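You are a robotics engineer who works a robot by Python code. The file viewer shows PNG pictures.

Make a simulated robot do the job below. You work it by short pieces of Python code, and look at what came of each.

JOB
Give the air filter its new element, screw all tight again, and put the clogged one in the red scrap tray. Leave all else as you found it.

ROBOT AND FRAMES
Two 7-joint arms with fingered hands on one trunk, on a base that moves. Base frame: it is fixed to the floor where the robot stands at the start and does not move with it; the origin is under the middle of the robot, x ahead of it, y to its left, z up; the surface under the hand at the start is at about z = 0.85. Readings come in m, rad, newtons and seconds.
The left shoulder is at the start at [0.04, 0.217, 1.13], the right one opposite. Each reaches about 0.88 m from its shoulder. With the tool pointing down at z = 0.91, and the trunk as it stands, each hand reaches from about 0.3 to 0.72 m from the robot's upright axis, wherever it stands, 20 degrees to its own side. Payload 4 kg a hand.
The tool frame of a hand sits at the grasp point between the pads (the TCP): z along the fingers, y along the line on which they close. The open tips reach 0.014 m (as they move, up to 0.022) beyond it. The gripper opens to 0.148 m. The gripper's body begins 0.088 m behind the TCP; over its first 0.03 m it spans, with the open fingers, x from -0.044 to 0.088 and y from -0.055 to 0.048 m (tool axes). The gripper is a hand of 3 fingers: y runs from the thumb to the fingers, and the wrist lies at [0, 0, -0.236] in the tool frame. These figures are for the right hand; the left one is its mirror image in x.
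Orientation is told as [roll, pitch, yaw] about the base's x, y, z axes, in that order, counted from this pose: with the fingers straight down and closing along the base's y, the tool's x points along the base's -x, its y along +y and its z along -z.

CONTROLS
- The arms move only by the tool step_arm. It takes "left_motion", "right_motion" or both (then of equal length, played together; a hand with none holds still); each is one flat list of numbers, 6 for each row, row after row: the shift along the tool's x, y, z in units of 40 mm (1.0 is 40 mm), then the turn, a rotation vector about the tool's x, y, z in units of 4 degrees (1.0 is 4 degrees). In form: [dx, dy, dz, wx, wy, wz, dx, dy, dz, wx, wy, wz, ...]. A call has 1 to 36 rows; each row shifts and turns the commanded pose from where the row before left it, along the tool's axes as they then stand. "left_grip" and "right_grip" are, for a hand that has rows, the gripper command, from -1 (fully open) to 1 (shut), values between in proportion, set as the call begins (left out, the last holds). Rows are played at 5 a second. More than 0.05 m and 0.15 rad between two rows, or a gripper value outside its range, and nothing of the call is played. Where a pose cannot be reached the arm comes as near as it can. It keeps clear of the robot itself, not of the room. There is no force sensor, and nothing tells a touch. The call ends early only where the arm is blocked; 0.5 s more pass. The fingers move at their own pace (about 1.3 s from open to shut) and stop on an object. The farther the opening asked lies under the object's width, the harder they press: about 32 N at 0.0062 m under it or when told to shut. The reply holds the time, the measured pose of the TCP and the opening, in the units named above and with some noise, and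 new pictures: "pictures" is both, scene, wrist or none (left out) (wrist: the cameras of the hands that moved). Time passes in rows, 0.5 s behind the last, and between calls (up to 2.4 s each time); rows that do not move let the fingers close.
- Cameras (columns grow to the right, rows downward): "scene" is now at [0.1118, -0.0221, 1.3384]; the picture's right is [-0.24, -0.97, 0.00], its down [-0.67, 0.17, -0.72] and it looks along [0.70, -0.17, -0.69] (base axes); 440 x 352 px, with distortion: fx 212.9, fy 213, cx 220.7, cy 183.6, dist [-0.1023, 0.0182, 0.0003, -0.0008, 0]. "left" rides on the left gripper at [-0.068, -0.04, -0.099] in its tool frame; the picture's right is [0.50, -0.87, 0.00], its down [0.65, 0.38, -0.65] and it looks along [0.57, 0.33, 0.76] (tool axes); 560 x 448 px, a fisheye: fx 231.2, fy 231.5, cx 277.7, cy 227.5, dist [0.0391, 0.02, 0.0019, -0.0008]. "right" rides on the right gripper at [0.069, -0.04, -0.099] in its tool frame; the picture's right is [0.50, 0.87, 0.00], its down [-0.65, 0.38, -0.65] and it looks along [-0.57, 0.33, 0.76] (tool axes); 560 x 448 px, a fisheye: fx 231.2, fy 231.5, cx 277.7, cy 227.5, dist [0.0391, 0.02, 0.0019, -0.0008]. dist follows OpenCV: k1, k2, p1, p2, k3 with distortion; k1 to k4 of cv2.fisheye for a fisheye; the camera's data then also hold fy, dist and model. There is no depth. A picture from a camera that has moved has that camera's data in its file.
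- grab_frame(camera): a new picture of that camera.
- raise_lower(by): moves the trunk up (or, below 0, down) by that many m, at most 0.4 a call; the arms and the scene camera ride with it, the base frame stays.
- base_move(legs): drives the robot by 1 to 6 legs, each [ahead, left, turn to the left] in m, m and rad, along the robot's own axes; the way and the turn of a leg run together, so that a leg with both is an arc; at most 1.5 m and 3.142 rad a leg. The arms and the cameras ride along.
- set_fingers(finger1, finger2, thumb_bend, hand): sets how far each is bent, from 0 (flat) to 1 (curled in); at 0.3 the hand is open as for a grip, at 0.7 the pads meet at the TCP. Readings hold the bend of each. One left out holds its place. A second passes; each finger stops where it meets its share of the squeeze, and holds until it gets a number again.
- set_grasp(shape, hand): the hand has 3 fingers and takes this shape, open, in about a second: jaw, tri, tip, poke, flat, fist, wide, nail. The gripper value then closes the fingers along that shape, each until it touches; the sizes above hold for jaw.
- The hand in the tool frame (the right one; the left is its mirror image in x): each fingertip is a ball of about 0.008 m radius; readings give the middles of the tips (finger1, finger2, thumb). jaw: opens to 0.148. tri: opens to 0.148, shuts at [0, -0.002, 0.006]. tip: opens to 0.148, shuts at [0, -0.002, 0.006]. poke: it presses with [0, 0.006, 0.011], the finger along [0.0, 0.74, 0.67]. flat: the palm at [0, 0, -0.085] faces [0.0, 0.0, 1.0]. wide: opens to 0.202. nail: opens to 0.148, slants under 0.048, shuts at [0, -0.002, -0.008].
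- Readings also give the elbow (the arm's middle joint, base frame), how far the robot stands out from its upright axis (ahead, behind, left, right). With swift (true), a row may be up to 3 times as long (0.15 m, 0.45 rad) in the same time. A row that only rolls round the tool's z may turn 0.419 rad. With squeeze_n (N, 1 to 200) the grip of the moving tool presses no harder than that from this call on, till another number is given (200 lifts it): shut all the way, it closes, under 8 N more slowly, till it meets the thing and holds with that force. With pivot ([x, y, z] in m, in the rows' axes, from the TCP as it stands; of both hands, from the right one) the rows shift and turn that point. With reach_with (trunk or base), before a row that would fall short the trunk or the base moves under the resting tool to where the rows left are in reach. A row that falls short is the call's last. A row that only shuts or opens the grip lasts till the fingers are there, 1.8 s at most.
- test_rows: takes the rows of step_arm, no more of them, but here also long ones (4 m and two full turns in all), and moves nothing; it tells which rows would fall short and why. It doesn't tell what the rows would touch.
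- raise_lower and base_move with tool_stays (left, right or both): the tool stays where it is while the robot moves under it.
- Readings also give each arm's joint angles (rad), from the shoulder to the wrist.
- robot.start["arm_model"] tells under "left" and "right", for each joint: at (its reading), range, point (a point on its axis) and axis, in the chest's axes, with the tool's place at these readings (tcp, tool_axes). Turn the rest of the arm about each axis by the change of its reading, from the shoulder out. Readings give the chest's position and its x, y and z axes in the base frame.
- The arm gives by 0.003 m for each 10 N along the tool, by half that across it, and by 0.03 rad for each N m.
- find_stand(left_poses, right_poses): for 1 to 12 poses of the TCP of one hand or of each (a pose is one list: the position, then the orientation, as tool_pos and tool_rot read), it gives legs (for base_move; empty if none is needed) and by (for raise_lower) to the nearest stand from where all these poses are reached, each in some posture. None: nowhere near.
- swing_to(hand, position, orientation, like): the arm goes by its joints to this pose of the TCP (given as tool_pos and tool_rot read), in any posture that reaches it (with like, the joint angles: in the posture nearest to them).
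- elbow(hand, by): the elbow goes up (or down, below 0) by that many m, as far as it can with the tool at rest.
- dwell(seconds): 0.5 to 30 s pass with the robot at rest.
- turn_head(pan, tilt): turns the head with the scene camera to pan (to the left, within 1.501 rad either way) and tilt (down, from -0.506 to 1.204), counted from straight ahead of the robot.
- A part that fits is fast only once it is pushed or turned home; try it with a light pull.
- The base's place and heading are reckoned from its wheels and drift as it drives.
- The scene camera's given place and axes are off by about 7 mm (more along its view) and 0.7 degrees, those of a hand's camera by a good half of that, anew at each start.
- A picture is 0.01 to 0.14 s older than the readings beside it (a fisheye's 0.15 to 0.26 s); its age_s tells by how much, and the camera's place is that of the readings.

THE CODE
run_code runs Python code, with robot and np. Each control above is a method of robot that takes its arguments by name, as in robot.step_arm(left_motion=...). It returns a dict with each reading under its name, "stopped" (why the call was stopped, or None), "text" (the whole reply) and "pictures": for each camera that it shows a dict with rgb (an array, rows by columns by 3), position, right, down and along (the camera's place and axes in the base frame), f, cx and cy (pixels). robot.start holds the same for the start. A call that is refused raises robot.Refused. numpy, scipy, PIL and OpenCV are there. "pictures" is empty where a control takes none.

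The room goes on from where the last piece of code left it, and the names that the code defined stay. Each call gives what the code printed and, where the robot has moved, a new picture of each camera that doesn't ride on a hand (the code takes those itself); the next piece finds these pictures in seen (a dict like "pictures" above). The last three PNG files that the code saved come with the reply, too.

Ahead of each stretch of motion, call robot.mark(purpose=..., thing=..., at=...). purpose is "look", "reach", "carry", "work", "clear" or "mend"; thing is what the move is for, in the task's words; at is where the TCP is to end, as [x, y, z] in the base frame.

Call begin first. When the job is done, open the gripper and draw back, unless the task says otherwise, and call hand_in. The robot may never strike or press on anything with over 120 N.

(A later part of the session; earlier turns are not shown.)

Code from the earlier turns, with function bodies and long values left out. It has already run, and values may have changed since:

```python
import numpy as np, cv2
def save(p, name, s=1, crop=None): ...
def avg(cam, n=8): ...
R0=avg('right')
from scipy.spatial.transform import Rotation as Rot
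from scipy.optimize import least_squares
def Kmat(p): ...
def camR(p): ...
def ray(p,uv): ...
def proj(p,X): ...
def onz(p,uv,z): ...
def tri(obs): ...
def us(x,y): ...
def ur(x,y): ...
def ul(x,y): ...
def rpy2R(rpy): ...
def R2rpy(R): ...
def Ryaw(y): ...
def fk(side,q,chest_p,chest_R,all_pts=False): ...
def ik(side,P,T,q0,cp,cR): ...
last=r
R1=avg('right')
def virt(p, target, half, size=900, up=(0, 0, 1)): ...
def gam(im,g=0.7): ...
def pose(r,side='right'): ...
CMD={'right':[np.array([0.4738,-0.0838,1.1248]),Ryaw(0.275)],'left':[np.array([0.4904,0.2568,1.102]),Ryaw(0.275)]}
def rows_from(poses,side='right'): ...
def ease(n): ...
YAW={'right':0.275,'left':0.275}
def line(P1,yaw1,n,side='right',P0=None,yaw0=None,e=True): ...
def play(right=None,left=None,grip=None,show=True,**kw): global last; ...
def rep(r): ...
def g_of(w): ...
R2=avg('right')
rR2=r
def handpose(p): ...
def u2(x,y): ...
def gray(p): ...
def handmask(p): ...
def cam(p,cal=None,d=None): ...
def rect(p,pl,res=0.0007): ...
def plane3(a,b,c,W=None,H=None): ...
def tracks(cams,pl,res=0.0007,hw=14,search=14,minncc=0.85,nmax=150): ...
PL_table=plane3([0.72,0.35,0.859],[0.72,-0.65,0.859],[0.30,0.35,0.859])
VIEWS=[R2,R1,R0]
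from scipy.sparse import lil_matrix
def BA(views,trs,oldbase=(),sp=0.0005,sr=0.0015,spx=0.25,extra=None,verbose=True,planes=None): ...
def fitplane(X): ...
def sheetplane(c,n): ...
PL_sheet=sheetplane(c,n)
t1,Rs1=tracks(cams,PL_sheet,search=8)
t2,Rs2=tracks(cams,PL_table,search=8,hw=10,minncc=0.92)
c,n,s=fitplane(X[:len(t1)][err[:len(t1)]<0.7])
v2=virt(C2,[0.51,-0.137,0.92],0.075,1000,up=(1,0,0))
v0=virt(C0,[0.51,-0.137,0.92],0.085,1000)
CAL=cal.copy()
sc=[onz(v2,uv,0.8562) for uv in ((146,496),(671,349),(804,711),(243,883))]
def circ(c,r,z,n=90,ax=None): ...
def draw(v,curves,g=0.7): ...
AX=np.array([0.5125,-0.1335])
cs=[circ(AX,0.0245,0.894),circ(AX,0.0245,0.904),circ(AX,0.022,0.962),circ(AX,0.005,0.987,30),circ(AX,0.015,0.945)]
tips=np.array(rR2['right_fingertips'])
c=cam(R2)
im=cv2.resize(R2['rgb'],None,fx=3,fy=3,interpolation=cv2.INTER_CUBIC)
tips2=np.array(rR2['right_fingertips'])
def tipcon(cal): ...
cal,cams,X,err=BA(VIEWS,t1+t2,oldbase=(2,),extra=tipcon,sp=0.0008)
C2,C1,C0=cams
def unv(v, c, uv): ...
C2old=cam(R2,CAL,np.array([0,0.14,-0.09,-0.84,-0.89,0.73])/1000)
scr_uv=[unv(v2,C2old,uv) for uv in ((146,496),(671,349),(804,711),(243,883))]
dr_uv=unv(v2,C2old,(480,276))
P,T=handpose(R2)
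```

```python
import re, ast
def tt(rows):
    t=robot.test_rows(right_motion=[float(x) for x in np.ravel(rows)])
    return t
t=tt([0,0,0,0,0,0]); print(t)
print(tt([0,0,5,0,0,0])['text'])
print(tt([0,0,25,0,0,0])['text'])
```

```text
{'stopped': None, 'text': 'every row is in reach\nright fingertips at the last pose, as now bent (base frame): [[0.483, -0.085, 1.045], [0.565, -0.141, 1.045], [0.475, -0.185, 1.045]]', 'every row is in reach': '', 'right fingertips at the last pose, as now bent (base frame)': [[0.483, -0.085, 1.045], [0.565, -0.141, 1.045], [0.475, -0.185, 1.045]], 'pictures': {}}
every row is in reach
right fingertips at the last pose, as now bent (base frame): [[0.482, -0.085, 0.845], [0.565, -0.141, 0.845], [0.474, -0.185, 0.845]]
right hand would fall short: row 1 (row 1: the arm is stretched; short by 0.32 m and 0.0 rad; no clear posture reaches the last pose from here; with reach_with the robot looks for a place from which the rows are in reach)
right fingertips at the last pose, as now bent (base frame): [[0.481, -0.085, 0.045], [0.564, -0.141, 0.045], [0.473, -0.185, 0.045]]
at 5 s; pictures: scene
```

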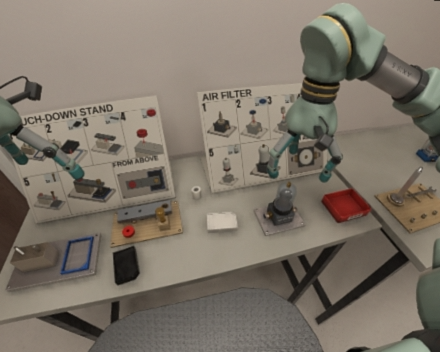

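```python
import time
rng=np.random.default_rng(0)
KEY='right fingertips at the last pose, as now bent (base frame)'
def aim(n=10,verbose=True):
    data=[]
    for k in range(n):
        d=rng.uniform(-1,1,3)*np.array([0.02,0.02,0.02])+(np.array([0,0,-2.5]) if k==0 else np.array([2.5,0,0]) if k==1 else 0)
        w=np.array([0,0,rng.uniform(-3,3)]) if k>1 else np.zeros(3)
        t=tt(np.r_[d/0.04,w/np.radians(4)]); data.append((d,w,np.array(t[KEY])))
    P0,T0=CMD['right']; tp0=np.array(last['right_fingertips'])
    def f(x):
        P=P0+x[:3]; T=Rot.from_rotvec(x[3:6]).as_matrix()@T0; tp=tp0+x[6:].reshape(3,3)
        return np.concatenate([((P+T@d+tp@(T@Rot.from_rotvec(w).as_matrix()).T)-o).ravel() for d,w,o in data]+[x[6:]*0.1])*1000
    s=least_squares(f,np.zeros(15))
    x=s.x
    if verbose: print('aim - mine: mm',np.round(x[:3]*1000,2),'mrad',np.round(x[3:6]*1000,2),'tips corr',np.round(x[6:]*1000,2),'rms',np.std(s.fun).round(2))
    return P0+x[:3], Rot.from_rotvec(x[3:6]).as_matrix()@T0, tp0+x[6:].reshape(3,3)
t0=time.time(); A=aim(14); print(time.time()-t0, A)
A=aim(14); print(A[0])
```

```text
Traceback (most recent call last):
  File "code15", line 19, in <module>
    t0=time.time(); A=aim(14); print(time.time()-t0, A)
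                      ~~~^^^^
  File "code15", line 10, in aim
    t=tt(np.r_[d/0.04,w/np.radians(4)]); data.append((d,w,np.array(t[KEY])))
  File "code14", line 4, in tt
    t=robot.test_rows(right_motion=[float(x) for x in np.ravel(rows)])
Refused: -62.959026476063805 is not a number from -37.5 to 37.5
at 5 s; pictures: none, as the robot has not moved
```

```python
def aim(n=10,verbose=True):
    data=[]
    for k in range(n):
        d=rng.uniform(-1,1,3)*np.array([0.02,0.02,0.02])+(np.array([0,0,-1.4]) if k==0 else np.array([1.4,0,0]) if k==1 else np.array([0,0,1.4]) if k==2 else 0)
        w=np.array([0,0,rng.uniform(-1.5,1.5)]) if k>2 else np.zeros(3)
        t=tt(np.r_[d/0.04,w/np.radians(4)]); data.append((d,w,np.array(t[KEY])))
    P0,T0=CMD['right']; tp0=np.array(last['right_fingertips'])
    def f(x):
        P=P0+x[:3]; T=Rot.from_rotvec(x[3:6]).as_matrix()@T0; tp=tp0+x[6:].reshape(3,3)
        return np.concatenate([((P+T@d+tp@(T@Rot.from_rotvec(w).as_matrix()).T)-o).ravel() for d,w,o in data]+[x[6:]*0.3])*1000
    s=least_squares(f,np.zeros(15))
    x=s.x
    if verbose: print('aim - mine: mm',np.round(x[:3]*1000,2),'mrad',np.round(x[3:6]*1000,2),'tips corr',np.round(x[6:]*1000,2),'rms',np.std(s.fun).round(2))
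    return P0+x[:3], Rot.from_rotvec(x[3:6]).as_matrix()@T0, tp0+x[6:].reshape(3,3)
t0=time.time(); A=aim(14); print(time.time()-t0, A)
A=aim(14); print(A[0])
print(robot.grab_frame(camera='right')['pictures']['right']['position'], R2['position'])
```

```text
aim - mine: mm [-2.5   0.09  1.32] mrad [0.35 1.66 0.02] tips corr [-0.13 -0.33 -0.56  0.27 -0.25  0.24  0.21  0.35  0.32] rms 0.28
6.492722034454346 (array([ 0.5075, -0.1369,  1.0513]), array([[-0.8253,  0.5646, -0.0017],
       [ 0.5646,  0.8253,  0.0004],
       [ 0.0016, -0.0006, -1.    ]]), array([[ 0.05  ,  0.0291,  0.006 ],
       [-0.05  ,  0.0291,  0.006 ],
       [-0.0001, -0.0578,  0.0059]]))
aim - mine: mm [-2.35  0.11  1.26] mrad [0.18 1.5  0.28] tips corr [-0.18 -0.36 -0.59  0.39 -0.24  0.16  0.39  0.14  0.43] rms 0.25
[ 0.5077 -0.1369  1.0513]
[ 0.4305 -0.1319  1.1512] [ 0.4305 -0.1319  1.1512]
at 5 s; pictures: scene
```

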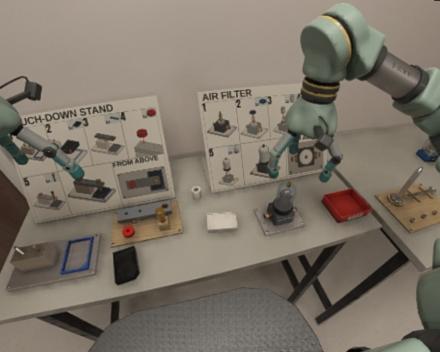

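```python
CAL=cal.copy()
CMD['right']=[np.array([0.5076,-0.1369,1.0513]), Rot.from_rotvec([0.0003,0.0016,0]).as_matrix()@Ryaw(-0.6)]
AX=np.array([0.5125,-0.134])
robot.mark(purpose='reach',thing='bowl of the air filter',at=[*AX,0.94])
pl=line([*AX,0.94],-0.75,8)
pl=[(np.r_[CMD['right'][0][:2]+(AX-CMD['right'][0][:2])*min(1,(k+1)/4),p[2]],y) for k,(p,y) in enumerate(pl)]
r=play(pl,grip=g_of(0.072))
R3=avg('right'); rR3=r
P,T=handpose(R3); print(P,R2rpy(T))
c=cam(R3)
cs=[circ(AX,0.0245,0.894),circ(AX,0.0245,0.904),circ(AX,0.023,0.964),circ(AX,0.005,0.988,30),circ(AX,0.015,0.945)]
v=virt(c,[*AX,0.94],0.075,1000); save(draw(v,cs),'a.png'); save(R3,'r.png',2)
```

```text
t 7.2 stopped None | P [ 0.5114 -0.1352  0.9401] yaw cmd -0.750 dP mm [-1.1 -1.2  0.1] dR [-0.005  0.005  0.001]
   w 0.0709 bend [0.51, 0.51, 0.51] tips [[0.0365, 0.0222, 0.0059], [-0.0375, 0.0225, 0.0061], [-0.0004, -0.0437, 0.006]] q [1.447, 0.93, -1.232, 2.061, -2.361, 2.295, 2.882]
[ 0.512  -0.1339  0.9398] [-0.0067  0.0011 -0.7486]
at 7 s; pictures: scene, a.png, r.png
```

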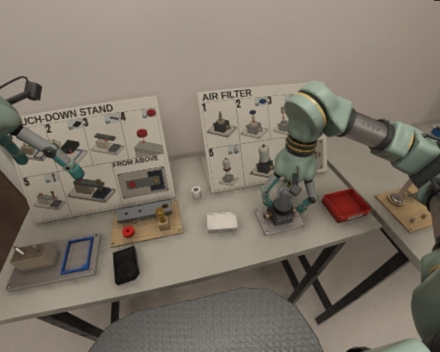

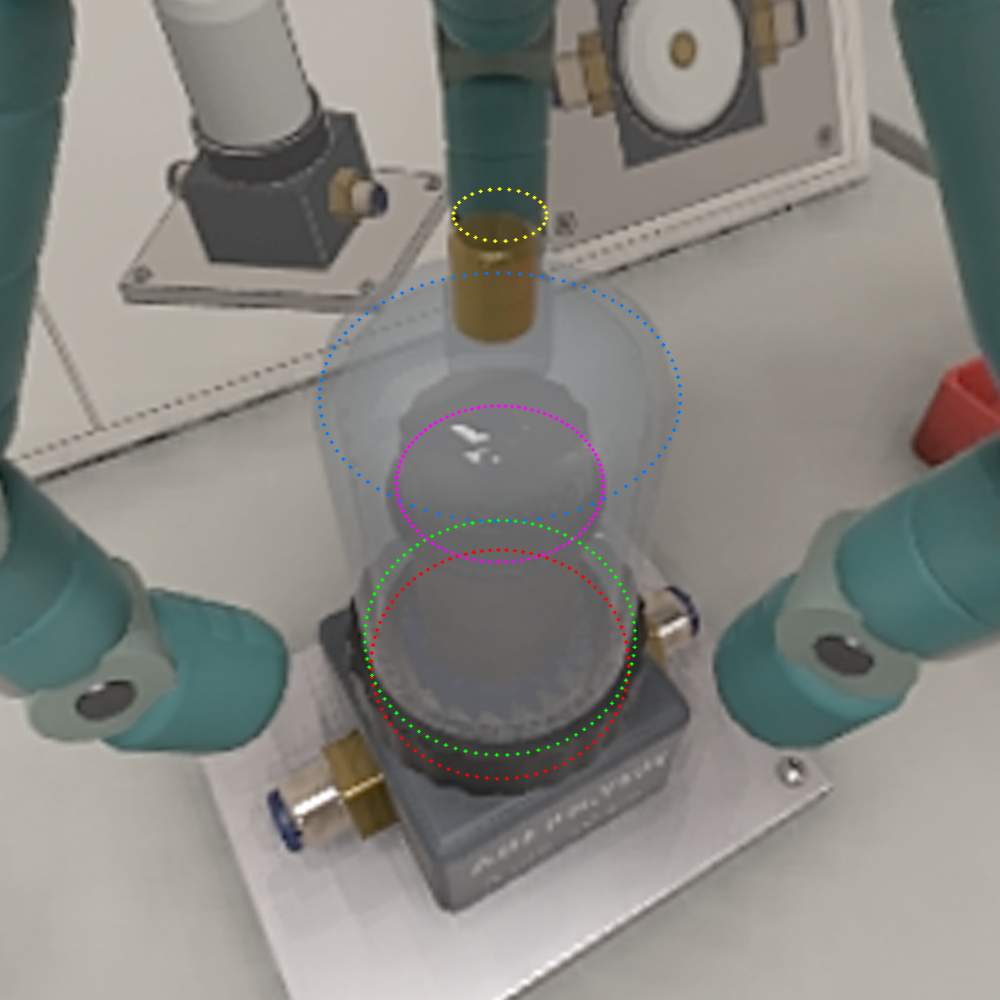

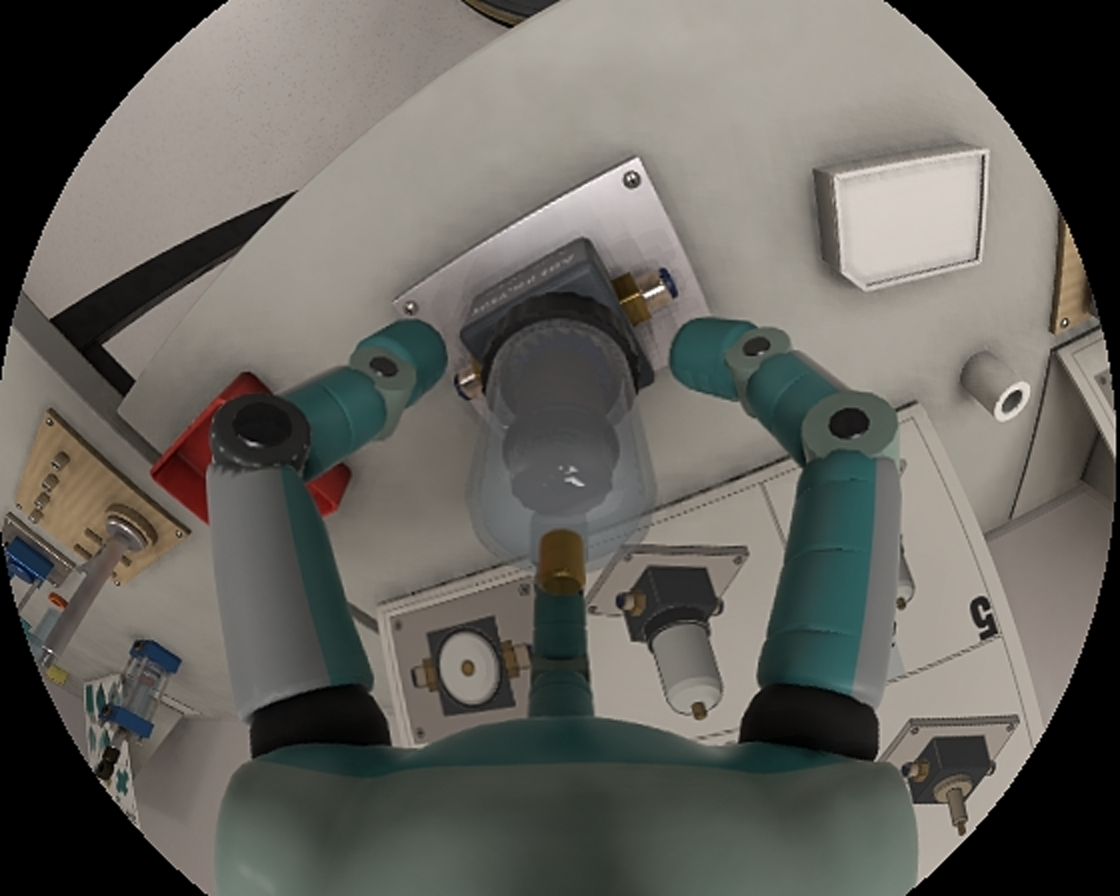

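```python
def hold(n=1,**kw): return play([(CMD['right'][0].copy(),YAW['right'])]*n,**kw)
def centre(r):
    t=np.array(r['right_fingertips']); A=np.c_[2*t[:,:2],np.ones(3)]; s=np.linalg.solve(A,(t[:,:2]**2).sum(1))
    c=s[:2]; R=np.sqrt(s[2]+c@c); P,T=pose(r)
    return c,R-0.008,P+T@np.r_[c,t[:,2].mean()]
r=hold(grip=1.0)
print(centre(r))
R4=avg('right'); rR4=r
P,T=handpose(R4); print(P,R2rpy(T))
v=virt(cam(R4),[*AX,0.93],0.06,1000); save(draw(v,[]),'a.png')
```

```text
t 8.9 stopped None | P [ 0.5102 -0.1334  0.9393] yaw cmd -0.750 dP mm [-2.3  0.6 -0.7] dR [-0.007  0.005  0.001]
   w 0.0422 bend [0.6, 0.59, 0.59] tips [[0.0241, 0.0135, 0.005], [-0.0257, 0.0131, 0.0052], [0.0, -0.0271, 0.0047]] q [1.443, 0.93, -1.232, 2.061, -2.363, 2.293, 2.885]
(array([-0.0007,  0.0008]), np.float64(0.01987673212634848), array([ 0.5112, -0.1333,  0.9343]))
[ 0.5119 -0.1342  0.9385] [-0.0066  0.001  -0.7511]
at 9 s; pictures: scene, a.png
```

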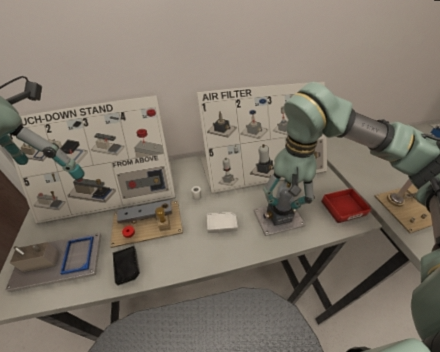

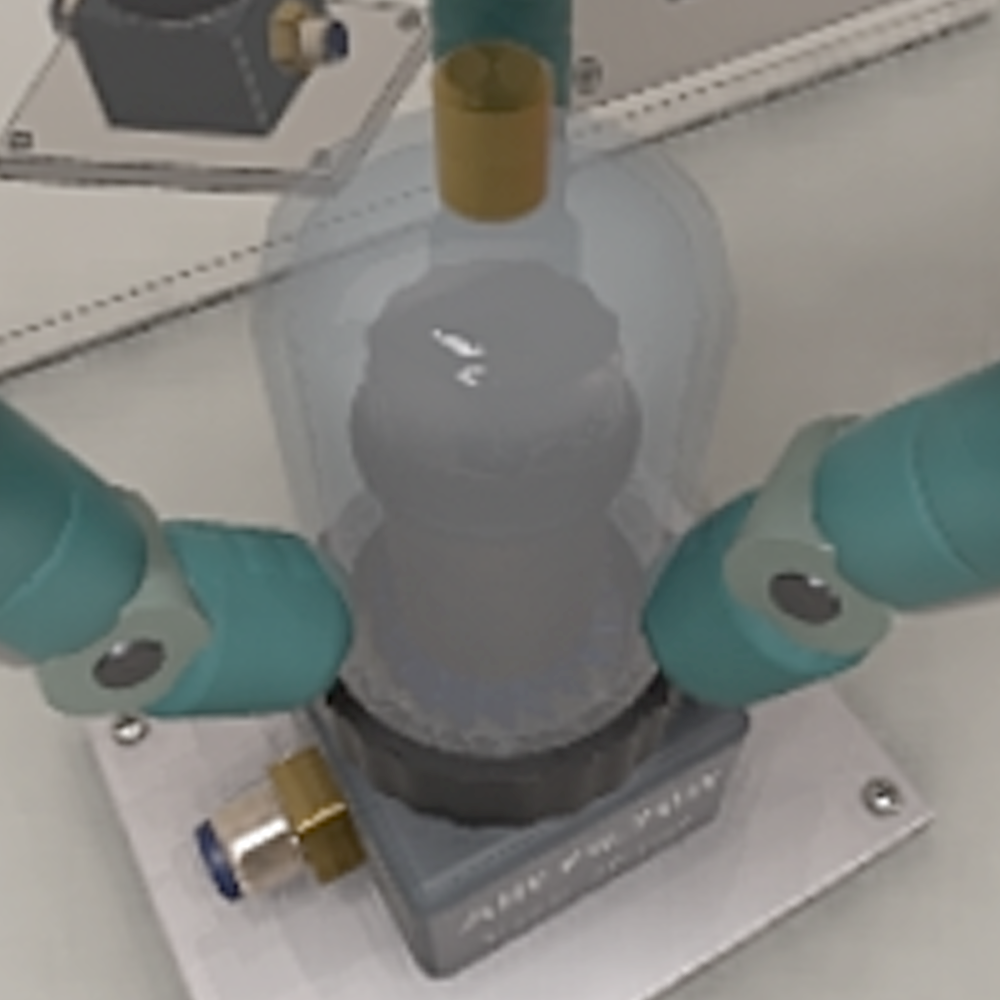

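```python
def screw(dyaw,dz,step=0.145,grip=None,xy=None,**kw):
    n=int(np.ceil(abs(dyaw)/step-1e-9)); P0=CMD['right'][0].copy(); y0=YAW['right']
    P1=P0+[0,0,dz]
    if xy is not None: P1[:2]=xy
    return play(line(P1,y0+dyaw,n,e=False),grip=grip,**kw)
SH={}
def shot(name,r=None,n=6):
    p=avg('right',n); SH[name]=(p,r or last,CMD['right'][0].copy(),YAW['right'])
    P,T=handpose(p); print(name,'cam-derived hand',P,R2rpy(T)); return p
def toolview(p,zc=0.01,half=0.06,size=1000):
    c=cam(p); P,T=handpose(p); return virt(c,P+T@[0,0,zc],half,size,up=-T[:,2])
robot.mark(purpose='work',thing='unscrew the bowl',at=[*AX,0.941])
r=screw(1.45,0.0005); print(centre(r))
p=shot('b1')
save(draw(toolview(p),[]),'a.png'); save(draw(toolview(R4),[]),'b.png'); save(p,'r.png',2)
```

```text
t 11.5 stopped None | P [ 0.5137 -0.1333  0.9393] yaw cmd 0.700 dP mm [ 1.2  0.7 -1.2] dR [-0.001  0.001 -0.003]
   w 0.0421 bend [0.59, 0.59, 0.59] tips [[0.026, 0.0141, 0.0046], [-0.0238, 0.0148, 0.0047], [0.0, -0.0271, 0.0047]] q [1.609, 0.955, -1.454, 2.059, -2.194, 2.084, 1.553]
(array([0.0009, 0.0011]), np.float64(0.020242634471036577), array([ 0.5123, -0.133 ,  0.9346]))
b1 cam-derived hand [ 0.5153 -0.1335  0.9384] [ 0.001  -0.0002  0.6956]
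at 12 s; pictures: scene, a.png, b.png, r.png
```

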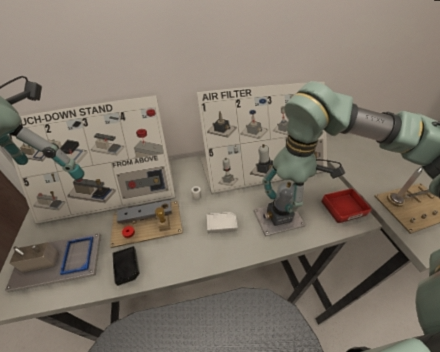

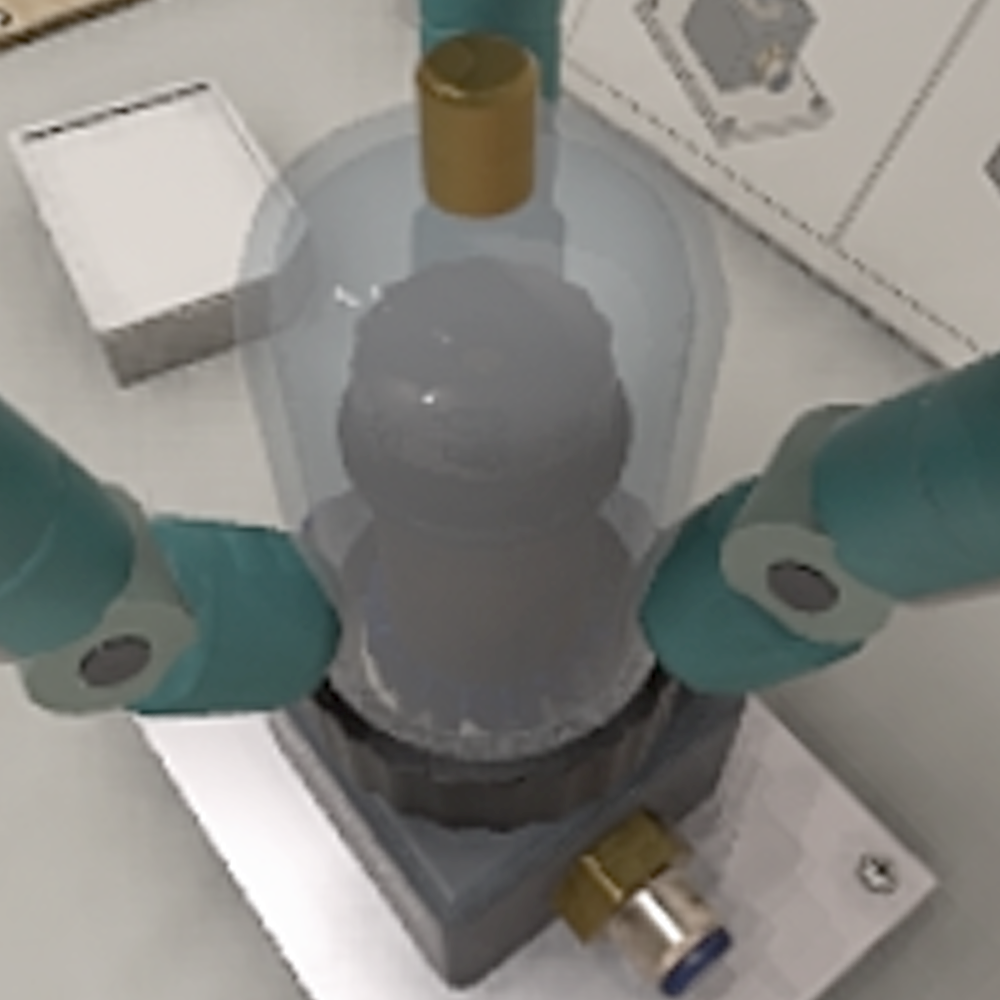

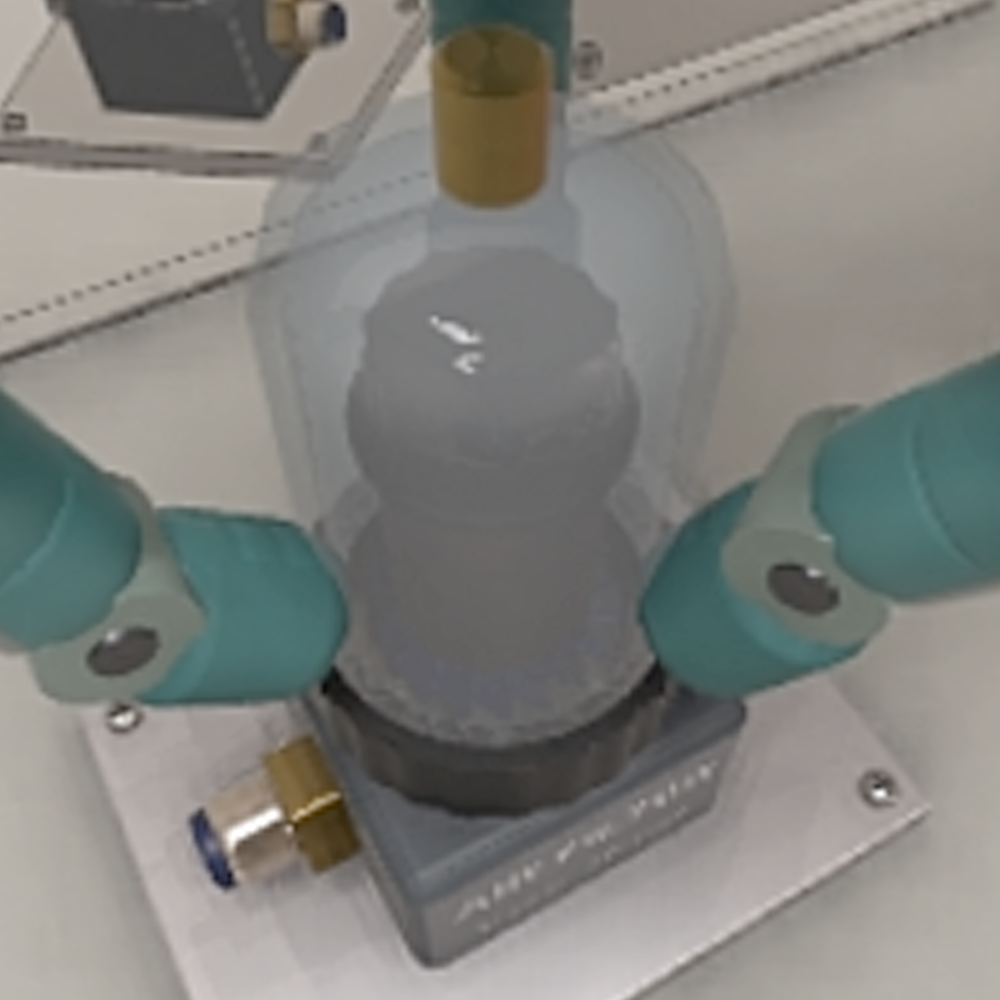

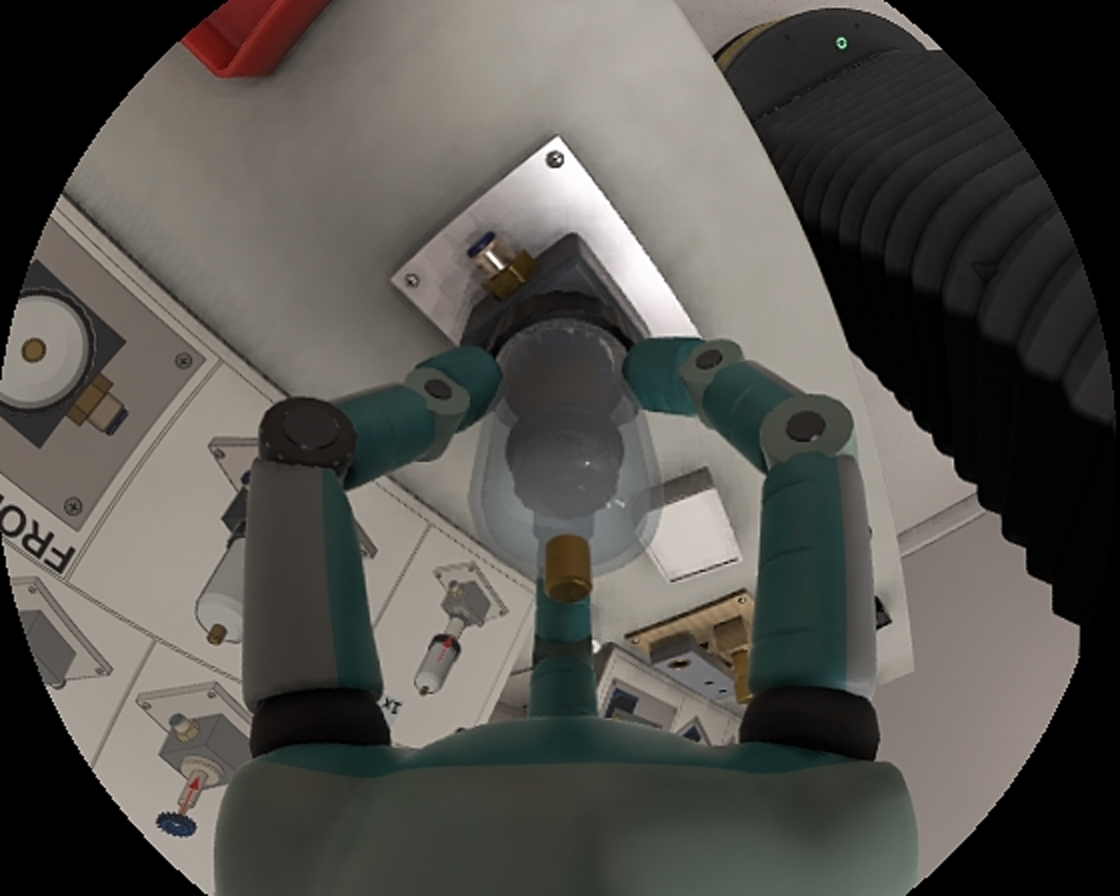

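```python
r=screw(2.17,0.001); print(centre(r)); p=shot('b2')
save(draw(toolview(p),[]),'a.png')
if not r['stopped']:
    r=screw(2.17,0.001); print(centre(r)); p=shot('b3')
    save(draw(toolview(p),[]),'b.png'); save(p,'r.png',2)
```

```text
t 15.2 stopped None | P [ 0.5123 -0.1332  0.9406] yaw cmd 2.870 dP mm [-0.2  0.8 -0.9] dR [0.002 0.    0.001]
   w 0.0421 bend [0.59, 0.59, 0.59] tips [[0.0243, 0.0152, 0.0051], [-0.0238, 0.0148, 0.0047], [0.0, -0.0271, 0.0047]] q [1.81, 0.949, -1.721, 2.061, -2.026, 1.873, -0.524]
(array([0.0004, 0.0008]), np.float64(0.019920845197352273), array([ 0.5124, -0.1341,  0.9358]))
b2 cam-derived hand [ 0.5144 -0.1331  0.9392] [-0.001  -0.0014  2.8717]
t 18.9 stopped None | P [ 0.5114 -0.135   0.942 ] yaw cmd 5.040 dP mm [-1.1 -1.  -0.5] dR [-0.     0.004  0.003]
   w 0.0421 bend [0.59, 0.59, 0.59] tips [[0.0243, 0.0152, 0.0051], [-0.0238, 0.0148, 0.0047], [0.0, -0.0271, 0.0047]] q [1.984, 0.925, -1.951, 2.059, -1.892, 1.703, -2.646]
(array([0.0004, 0.0008]), np.float64(0.019920845197352273), array([ 0.512 , -0.1344,  0.9372]))
b3 cam-derived hand [ 0.5127 -0.1345  0.9393] [-0.0039  0.0029 -1.2394]
at 19 s; pictures: scene, a.png, b.png, r.png
```

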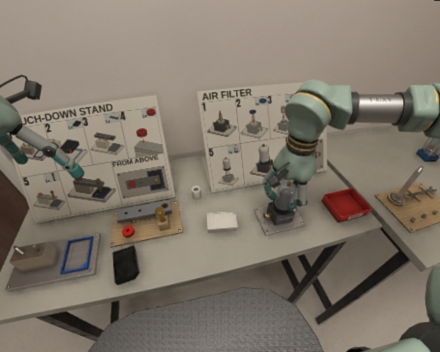

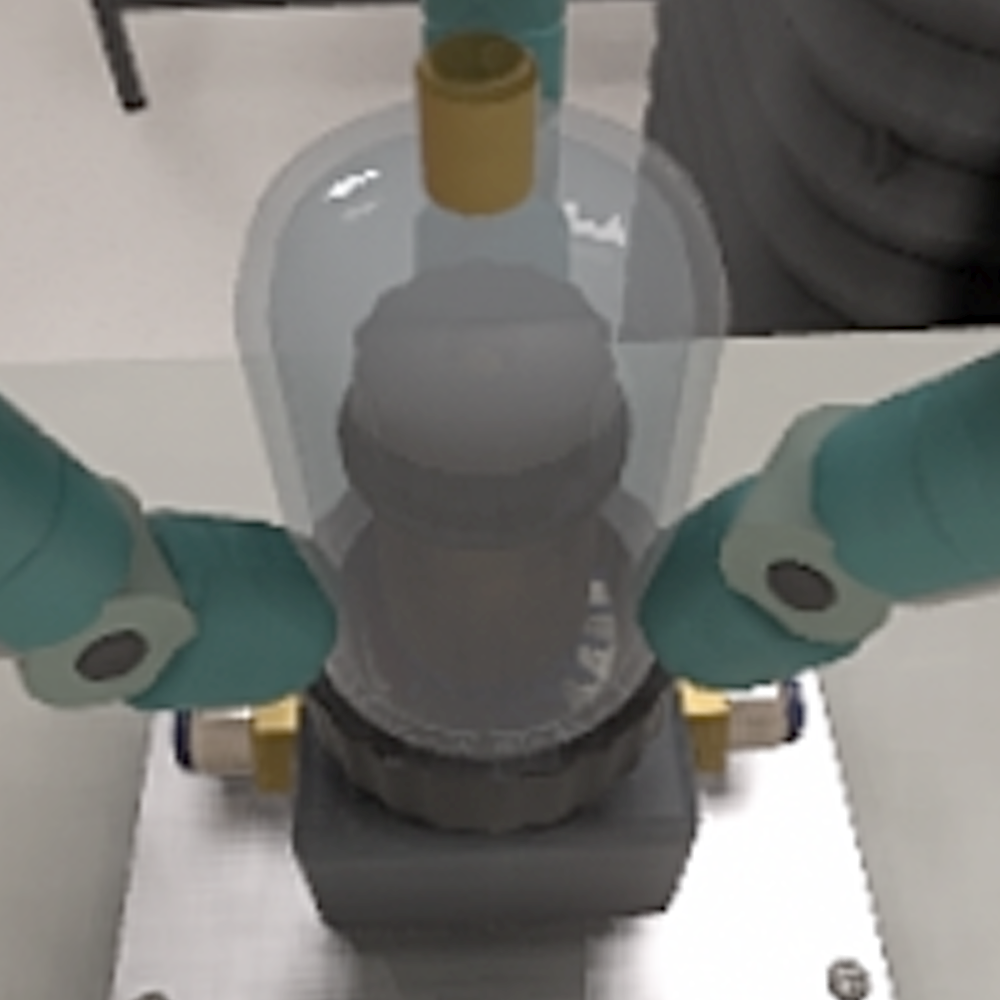

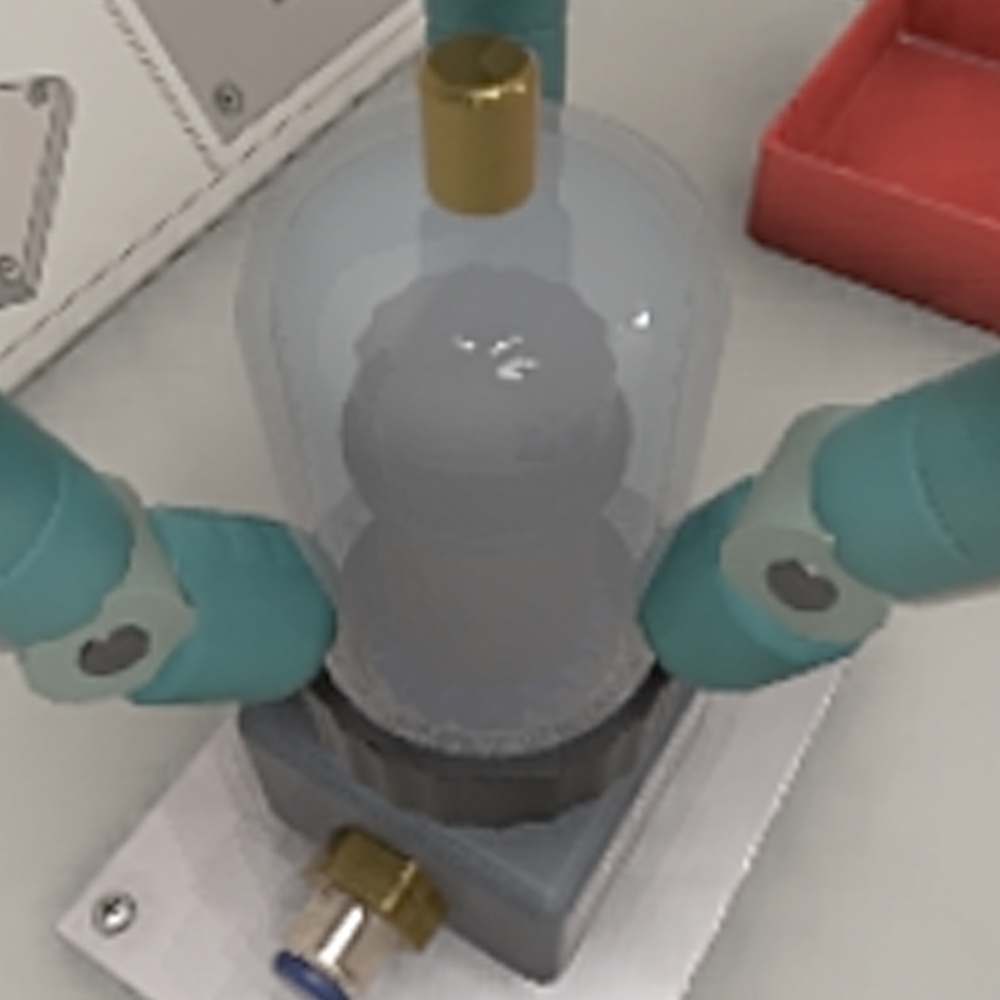

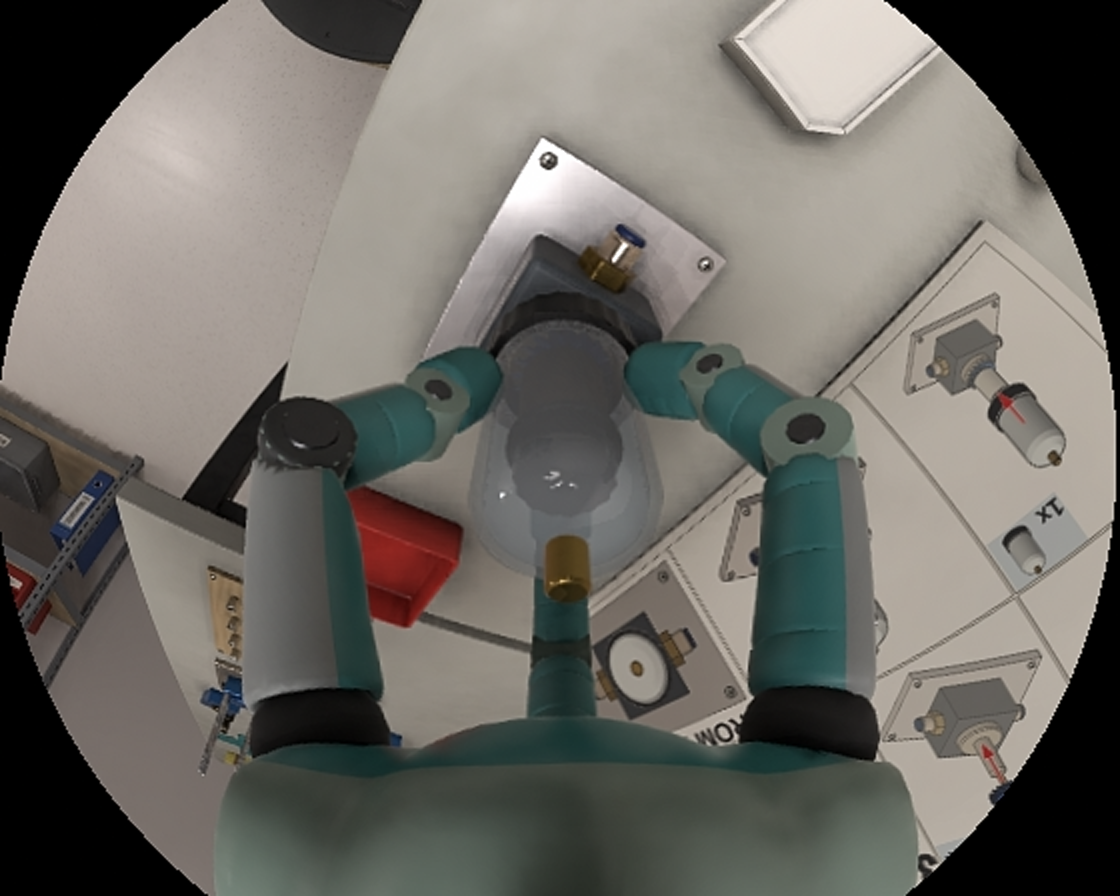

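```python
def handmask(p):
    im=p['rgb'].astype(int); m=np.ones(im.shape[:2],np.uint8)
    yy,xx=np.mgrid[:448,:560]; m[np.hypot(xx-278,yy-227)>268]=0
    cv2.fillPoly(m,[np.array([(100,380),(122,378),(124,342),(195,340),(200,372),(230,365),(262,355),(298,355),(330,365),(368,368),(372,340),(442,340),(442,380),(470,380),(470,448),(100,448)],np.int32)],0)
    cv2.fillPoly(m,[np.array([(262,255),(298,255),(298,360),(262,360)],np.int32)],0)
    w=p.get('w',0.148); k=np.interp(w,[0.02,0.042,0.071,0.098,0.148],[40,28,6,-8,0])
    cv2.fillPoly(m,[np.array([(95+k,195),(152+k,192),(152+k,240),(195,345),(122,355),(95+k,260)],np.int32)],0)
    cv2.fillPoly(m,[np.array([(405-k,192),(465-k,192),(465-k,260),(442,355),(372,345),(405-k,240)],np.int32)],0)
    teal=((im[...,1]-im[...,0])>15)&((im[...,2]-im[...,0])>8)&(im[...,1]>=im[...,2]-6)
    t=cv2.morphologyEx(teal.astype(np.uint8),cv2.MORPH_OPEN,np.ones((2,2),np.uint8))
    t=cv2.morphologyEx(t,cv2.MORPH_CLOSE,np.ones((21,21),np.uint8)); t=cv2.dilate(t,np.ones((5,5),np.uint8))
    m[t>0]=0
    if p.get('blob') is not None: cv2.fillPoly(m,[np.array(p['blob'],np.int32)],0)
    return m
R2['w']=0.098; R3['w']=0.071; R4['w']=0.042
bowlblob=[(245,145),(315,145),(335,260),(300,305),(260,305),(230,260)]
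for k in ('b1','b2','b3'): SH[k][0]['w']=0.042; SH[k][0]['blob']=bowlblob
R3['blob']=bowlblob; R4['blob']=bowlblob
VIEWS=[R2,R1,R0,R3,R4,SH['b1'][0],SH['b2'][0],SH['b3'][0]]
cams=[cam(p) for p in VIEWS]
PL_plate=plane3([0.60,-0.04,0.857],[0.60,-0.23,0.857],[0.43,-0.04,0.857])
# screw heads: centroid of the dark ring round each predicted head
SCR=np.array([[0.5335,-0.0735,0.857],[0.5655,-0.1745,0.857],[0.4925,-0.196,0.857],[0.4615,-0.095,0.857]])
def screwobs(c,X,half=0.008):
    n=64; a=(np.arange(n)-(n-1)/2)*2*half/n
    G=np.stack([X[0]-a[:,None]+0*a[None],X[1]-a[None]+0*a[:,None],np.full((n,n),X[2])],-1)
    uv=proj(c,G.reshape(-1,3)).reshape(n,n,2).astype(np.float32)
    return cv2.remap(c['rgb'],uv[...,0],uv[...,1],cv2.INTER_CUBIC),G,uv
im=np.vstack([np.hstack([screwobs(c,X)[0] for c in cams]) for X in SCR]); save(gam(im),'a.png',2.5)
t1,Rs1=tracks(cams,PL_sheet,search=12,hw=12); print(len(t1))
cal,cams,X,err=BA(VIEWS,t1,oldbase=(2,),extra=tipcon,sp=0.0008,sr=0.002)
```

```text
150
it 39 cal mm/mrad [ 1.95 -1.77 -0.06 -3.54 -0.81  1.82] sd [0.66 0.61 3.   1.82 1.56 4.69] median err 0.072 n>1px 7 of 150
  view 0 [ 0.07  0.96 -0.41 -0.04  1.15  2.96] 114
  view 1 [-0.77  0.18  0.35  0.27 -0.22 -0.46] 97
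  view 2 [-1.53  0.49 -0.42  0.29  0.86 -1.97] 89
  view 3 [ 0.87  0.05 -0.13  0.56 -1.74  4.2 ] 42
  view 4 [ 0.33  0.61 -0.49 -1.24  2.31  0.7 ] 42
  view 5 [-0.18 -1.06  0.24  1.12 -0.1  -3.91] 44
  view 6 [0. 0. 0. 0. 0. 0.] 0
  view 7 [-0.24 -0.75  0.87 -0.35 -1.13 -3.39] 52
at 19 s; pictures: a.png
```

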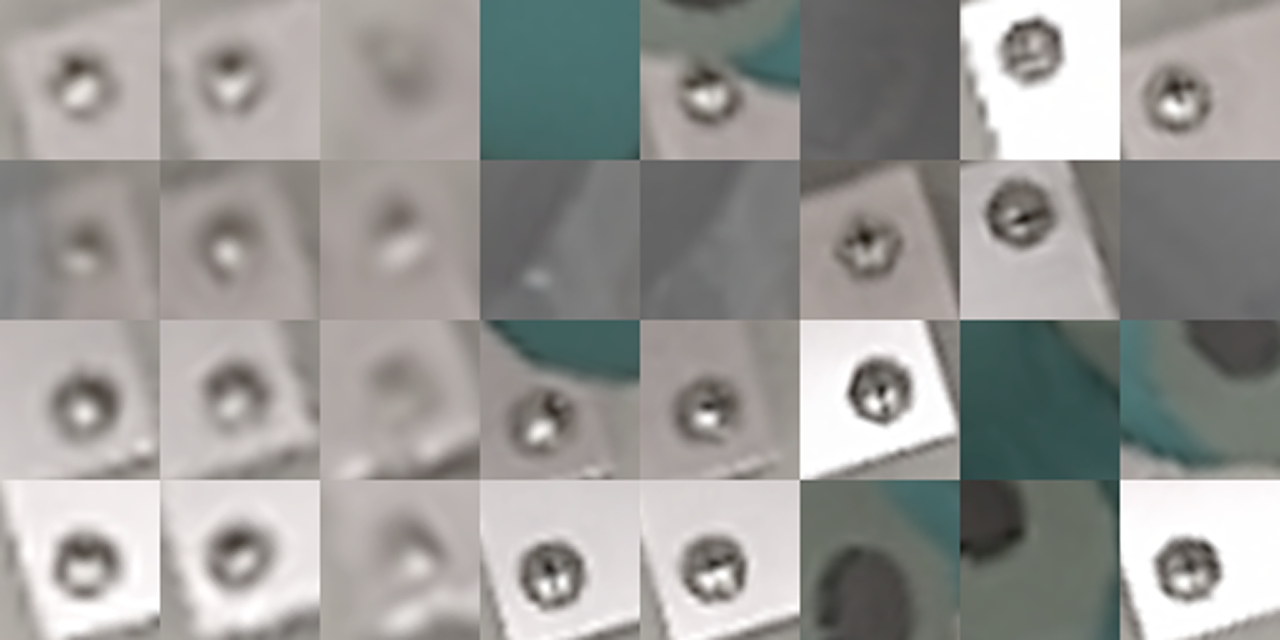

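```python
picks=[{0:(82,83),1:(232,80),4:(709,94),6:(1031,49),7:(1178,98)},{0:(85,250),1:(230,245),5:(869,247),6:(1020,213)},
{0:(86,407),1:(237,397),3:(543,421),4:(707,410),5:(881,390)},{0:(87,565),1:(240,555),3:(552,574),4:(714,569),7:(1188,567)}]
cams0=[cam(p) for p in VIEWS]; ts=[]
for k,pk in enumerate(picks):
    o={}
    for i,(x,y) in pk.items():
        o[i]=proj(cams0[i],SCR[k]+[-(y-160*k-79.5)*1e-4,-(x-160*i-79.5)*1e-4,0])
    ts.append((SCR[k].copy(),o))
t2,_=tracks(cams[:3],PL_table,search=8,hw=10,minncc=0.94)
cal,cams,X,err=BA(VIEWS,ts+t1+t2,oldbase=(2,),extra=tipcon,sp=0.0008,sr=0.002)
print(X[:4],X[:4].mean(0),err[:4])
c,n,s=fitplane(X[4:4+len(t1)][err[4:4+len(t1)]<0.7]); print(c,n,s)
AXm=X[:4].mean(0)[:2]
ims=[]
for i in (3,4,5,6,7):
    v=virt(cams[i],[*AXm,0.972],0.02,400)
    ims.append(draw(v,[circ(AXm,0.005,0.985,30),circ(AXm,0.005,0.975,30),circ(AXm,0.012,0.958,40)]))
ims2=[]
for i in (3,4,5,6,7):
    v=virt(cams[i],[*AXm,0.897],0.036,400)
    ims2.append(draw(v,[circ(AXm,0.026,0.893,60),circ(AXm,0.026,0.903,60)]))
save(np.vstack([np.hstack(ims),np.hstack(ims2)]),'a.png')
```

```text
it 30 cal mm/mrad [ 1.84 -1.74 -0.06 -3.03 -1.94  2.38] sd [0.57 0.56 3.   1.66 1.45 4.66] median err 0.089 n>1px 12 of 210
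  view 0 [ 0.02  1.22 -0.4  -0.06  0.61  2.16] 171
  view 1 [-0.94 -0.28  0.26  0.73 -0.76  0.12] 151
  view 2 [-1.05 -0.52 -0.26  1.05  2.26  0.32] 115
  view 3 [ 0.98  0.07  0.07  0.18 -0.78  4.21] 44
  view 4 [ 0.46  0.32 -0.7  -0.82  1.31  1.72] 45
  view 5 [ 0.17 -1.41 -0.15 -0.17 -0.42 -4.33] 46
  view 6 [-0.64  0.51  0.26  0.36  0.3   0.22] 2
  view 7 [ 0.   -0.4   0.92 -0.99 -1.26 -4.45] 54
[[ 0.5343 -0.0718  0.8542]
 [ 0.5663 -0.1737  0.8534]
 [ 0.4937 -0.1962  0.8524]
 [ 0.4616 -0.0943  0.8572]] [ 0.514  -0.134   0.8543] [0.399  0.479  0.5568 0.2535]
[ 0.7124 -0.1163  0.9477] [ 0.827   0.2537 -0.5017] 0.000324663982930912
at 19 s; pictures: a.png
```

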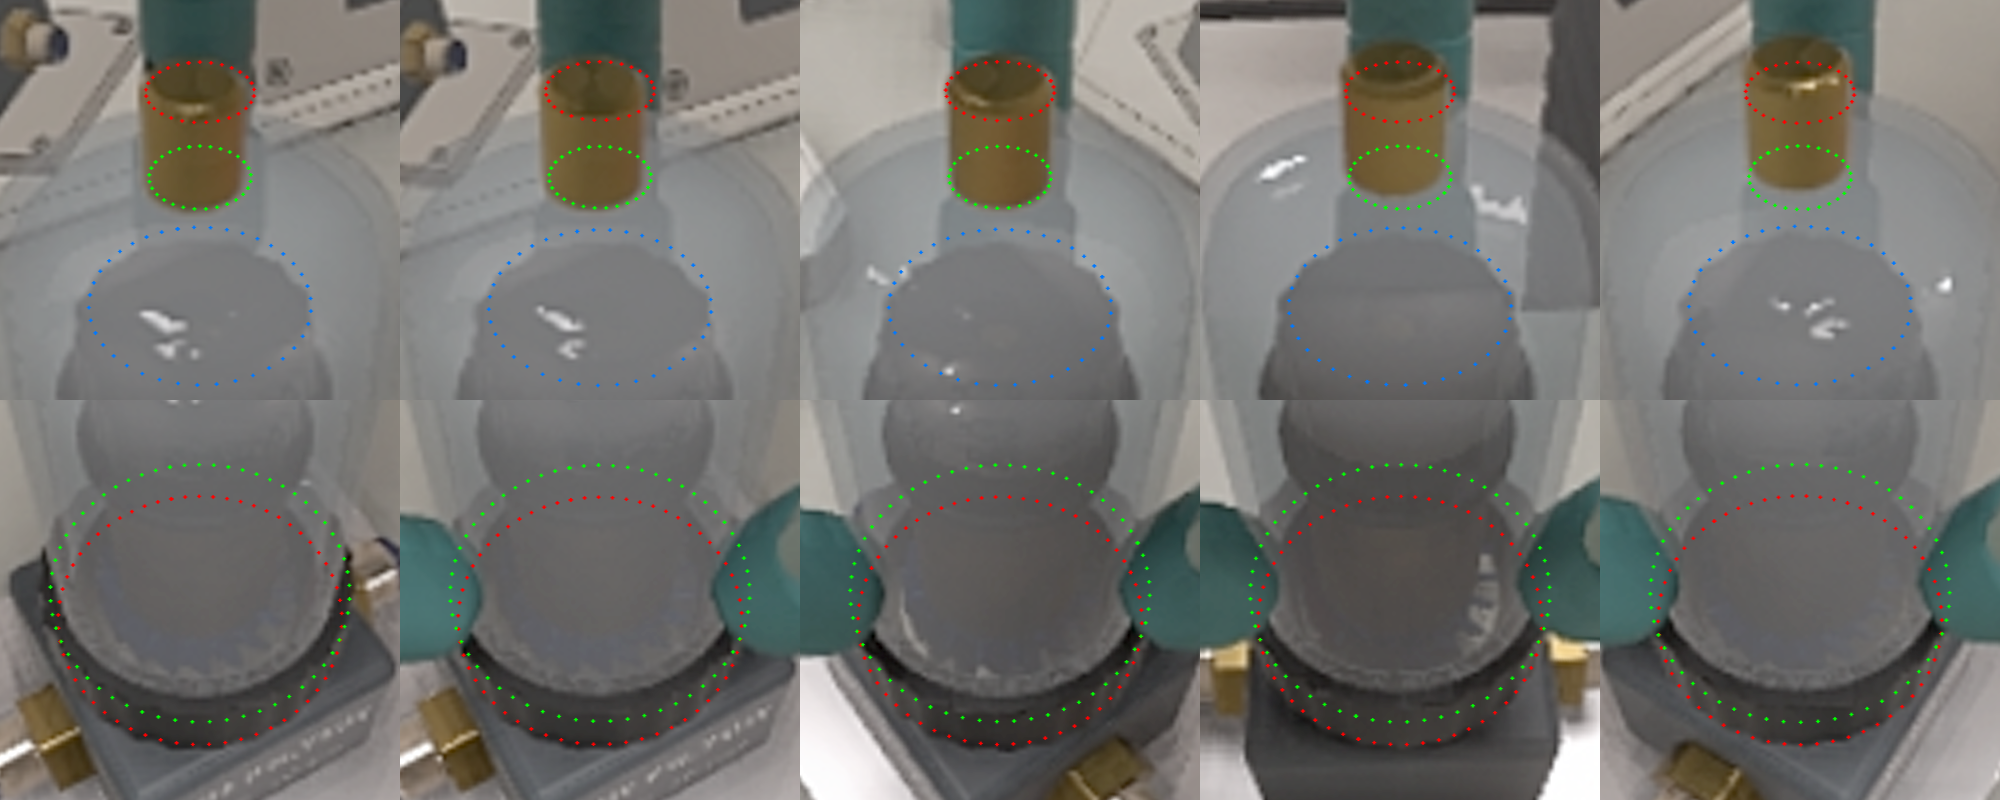

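```python
CAL=cal.copy()
r=play(line(CMD['right'][0]+[0,0,0.003],YAW['right'],2)); print(centre(r)); p=shot('b3p')
def cmp(ps,zc=0.01,half=0.06,size=1000,crop=(250,0,750,1000)):
    return np.hstack([gam(toolview(p,zc,half,size)['rgb'][crop[1]:crop[3],crop[0]:crop[2]]) for p in ps])
save(cmp([R4,SH['b3'][0],p]),'a.png')
```

```text
t 19.5 stopped None | P [ 0.5114 -0.135   0.9423] yaw cmd 5.040 dP mm [-1.1 -1.  -3.2] dR [-0.001  0.006  0.001]
   w 0.042 bend [0.59, 0.59, 0.59] tips [[0.0243, 0.0152, 0.0051], [-0.0238, 0.0148, 0.0047], [0.0, -0.0271, 0.0047]] q [1.986, 0.925, -1.951, 2.059, -1.89, 1.707, -2.642]
(array([0.0004, 0.0008]), np.float64(0.019920845197352273), array([ 0.512 , -0.1344,  0.9375]))
b3p cam-derived hand [ 0.5143 -0.135   0.9417] [-0.0049  0.0009 -1.2415]
at 20 s; pictures: scene, a.png
```

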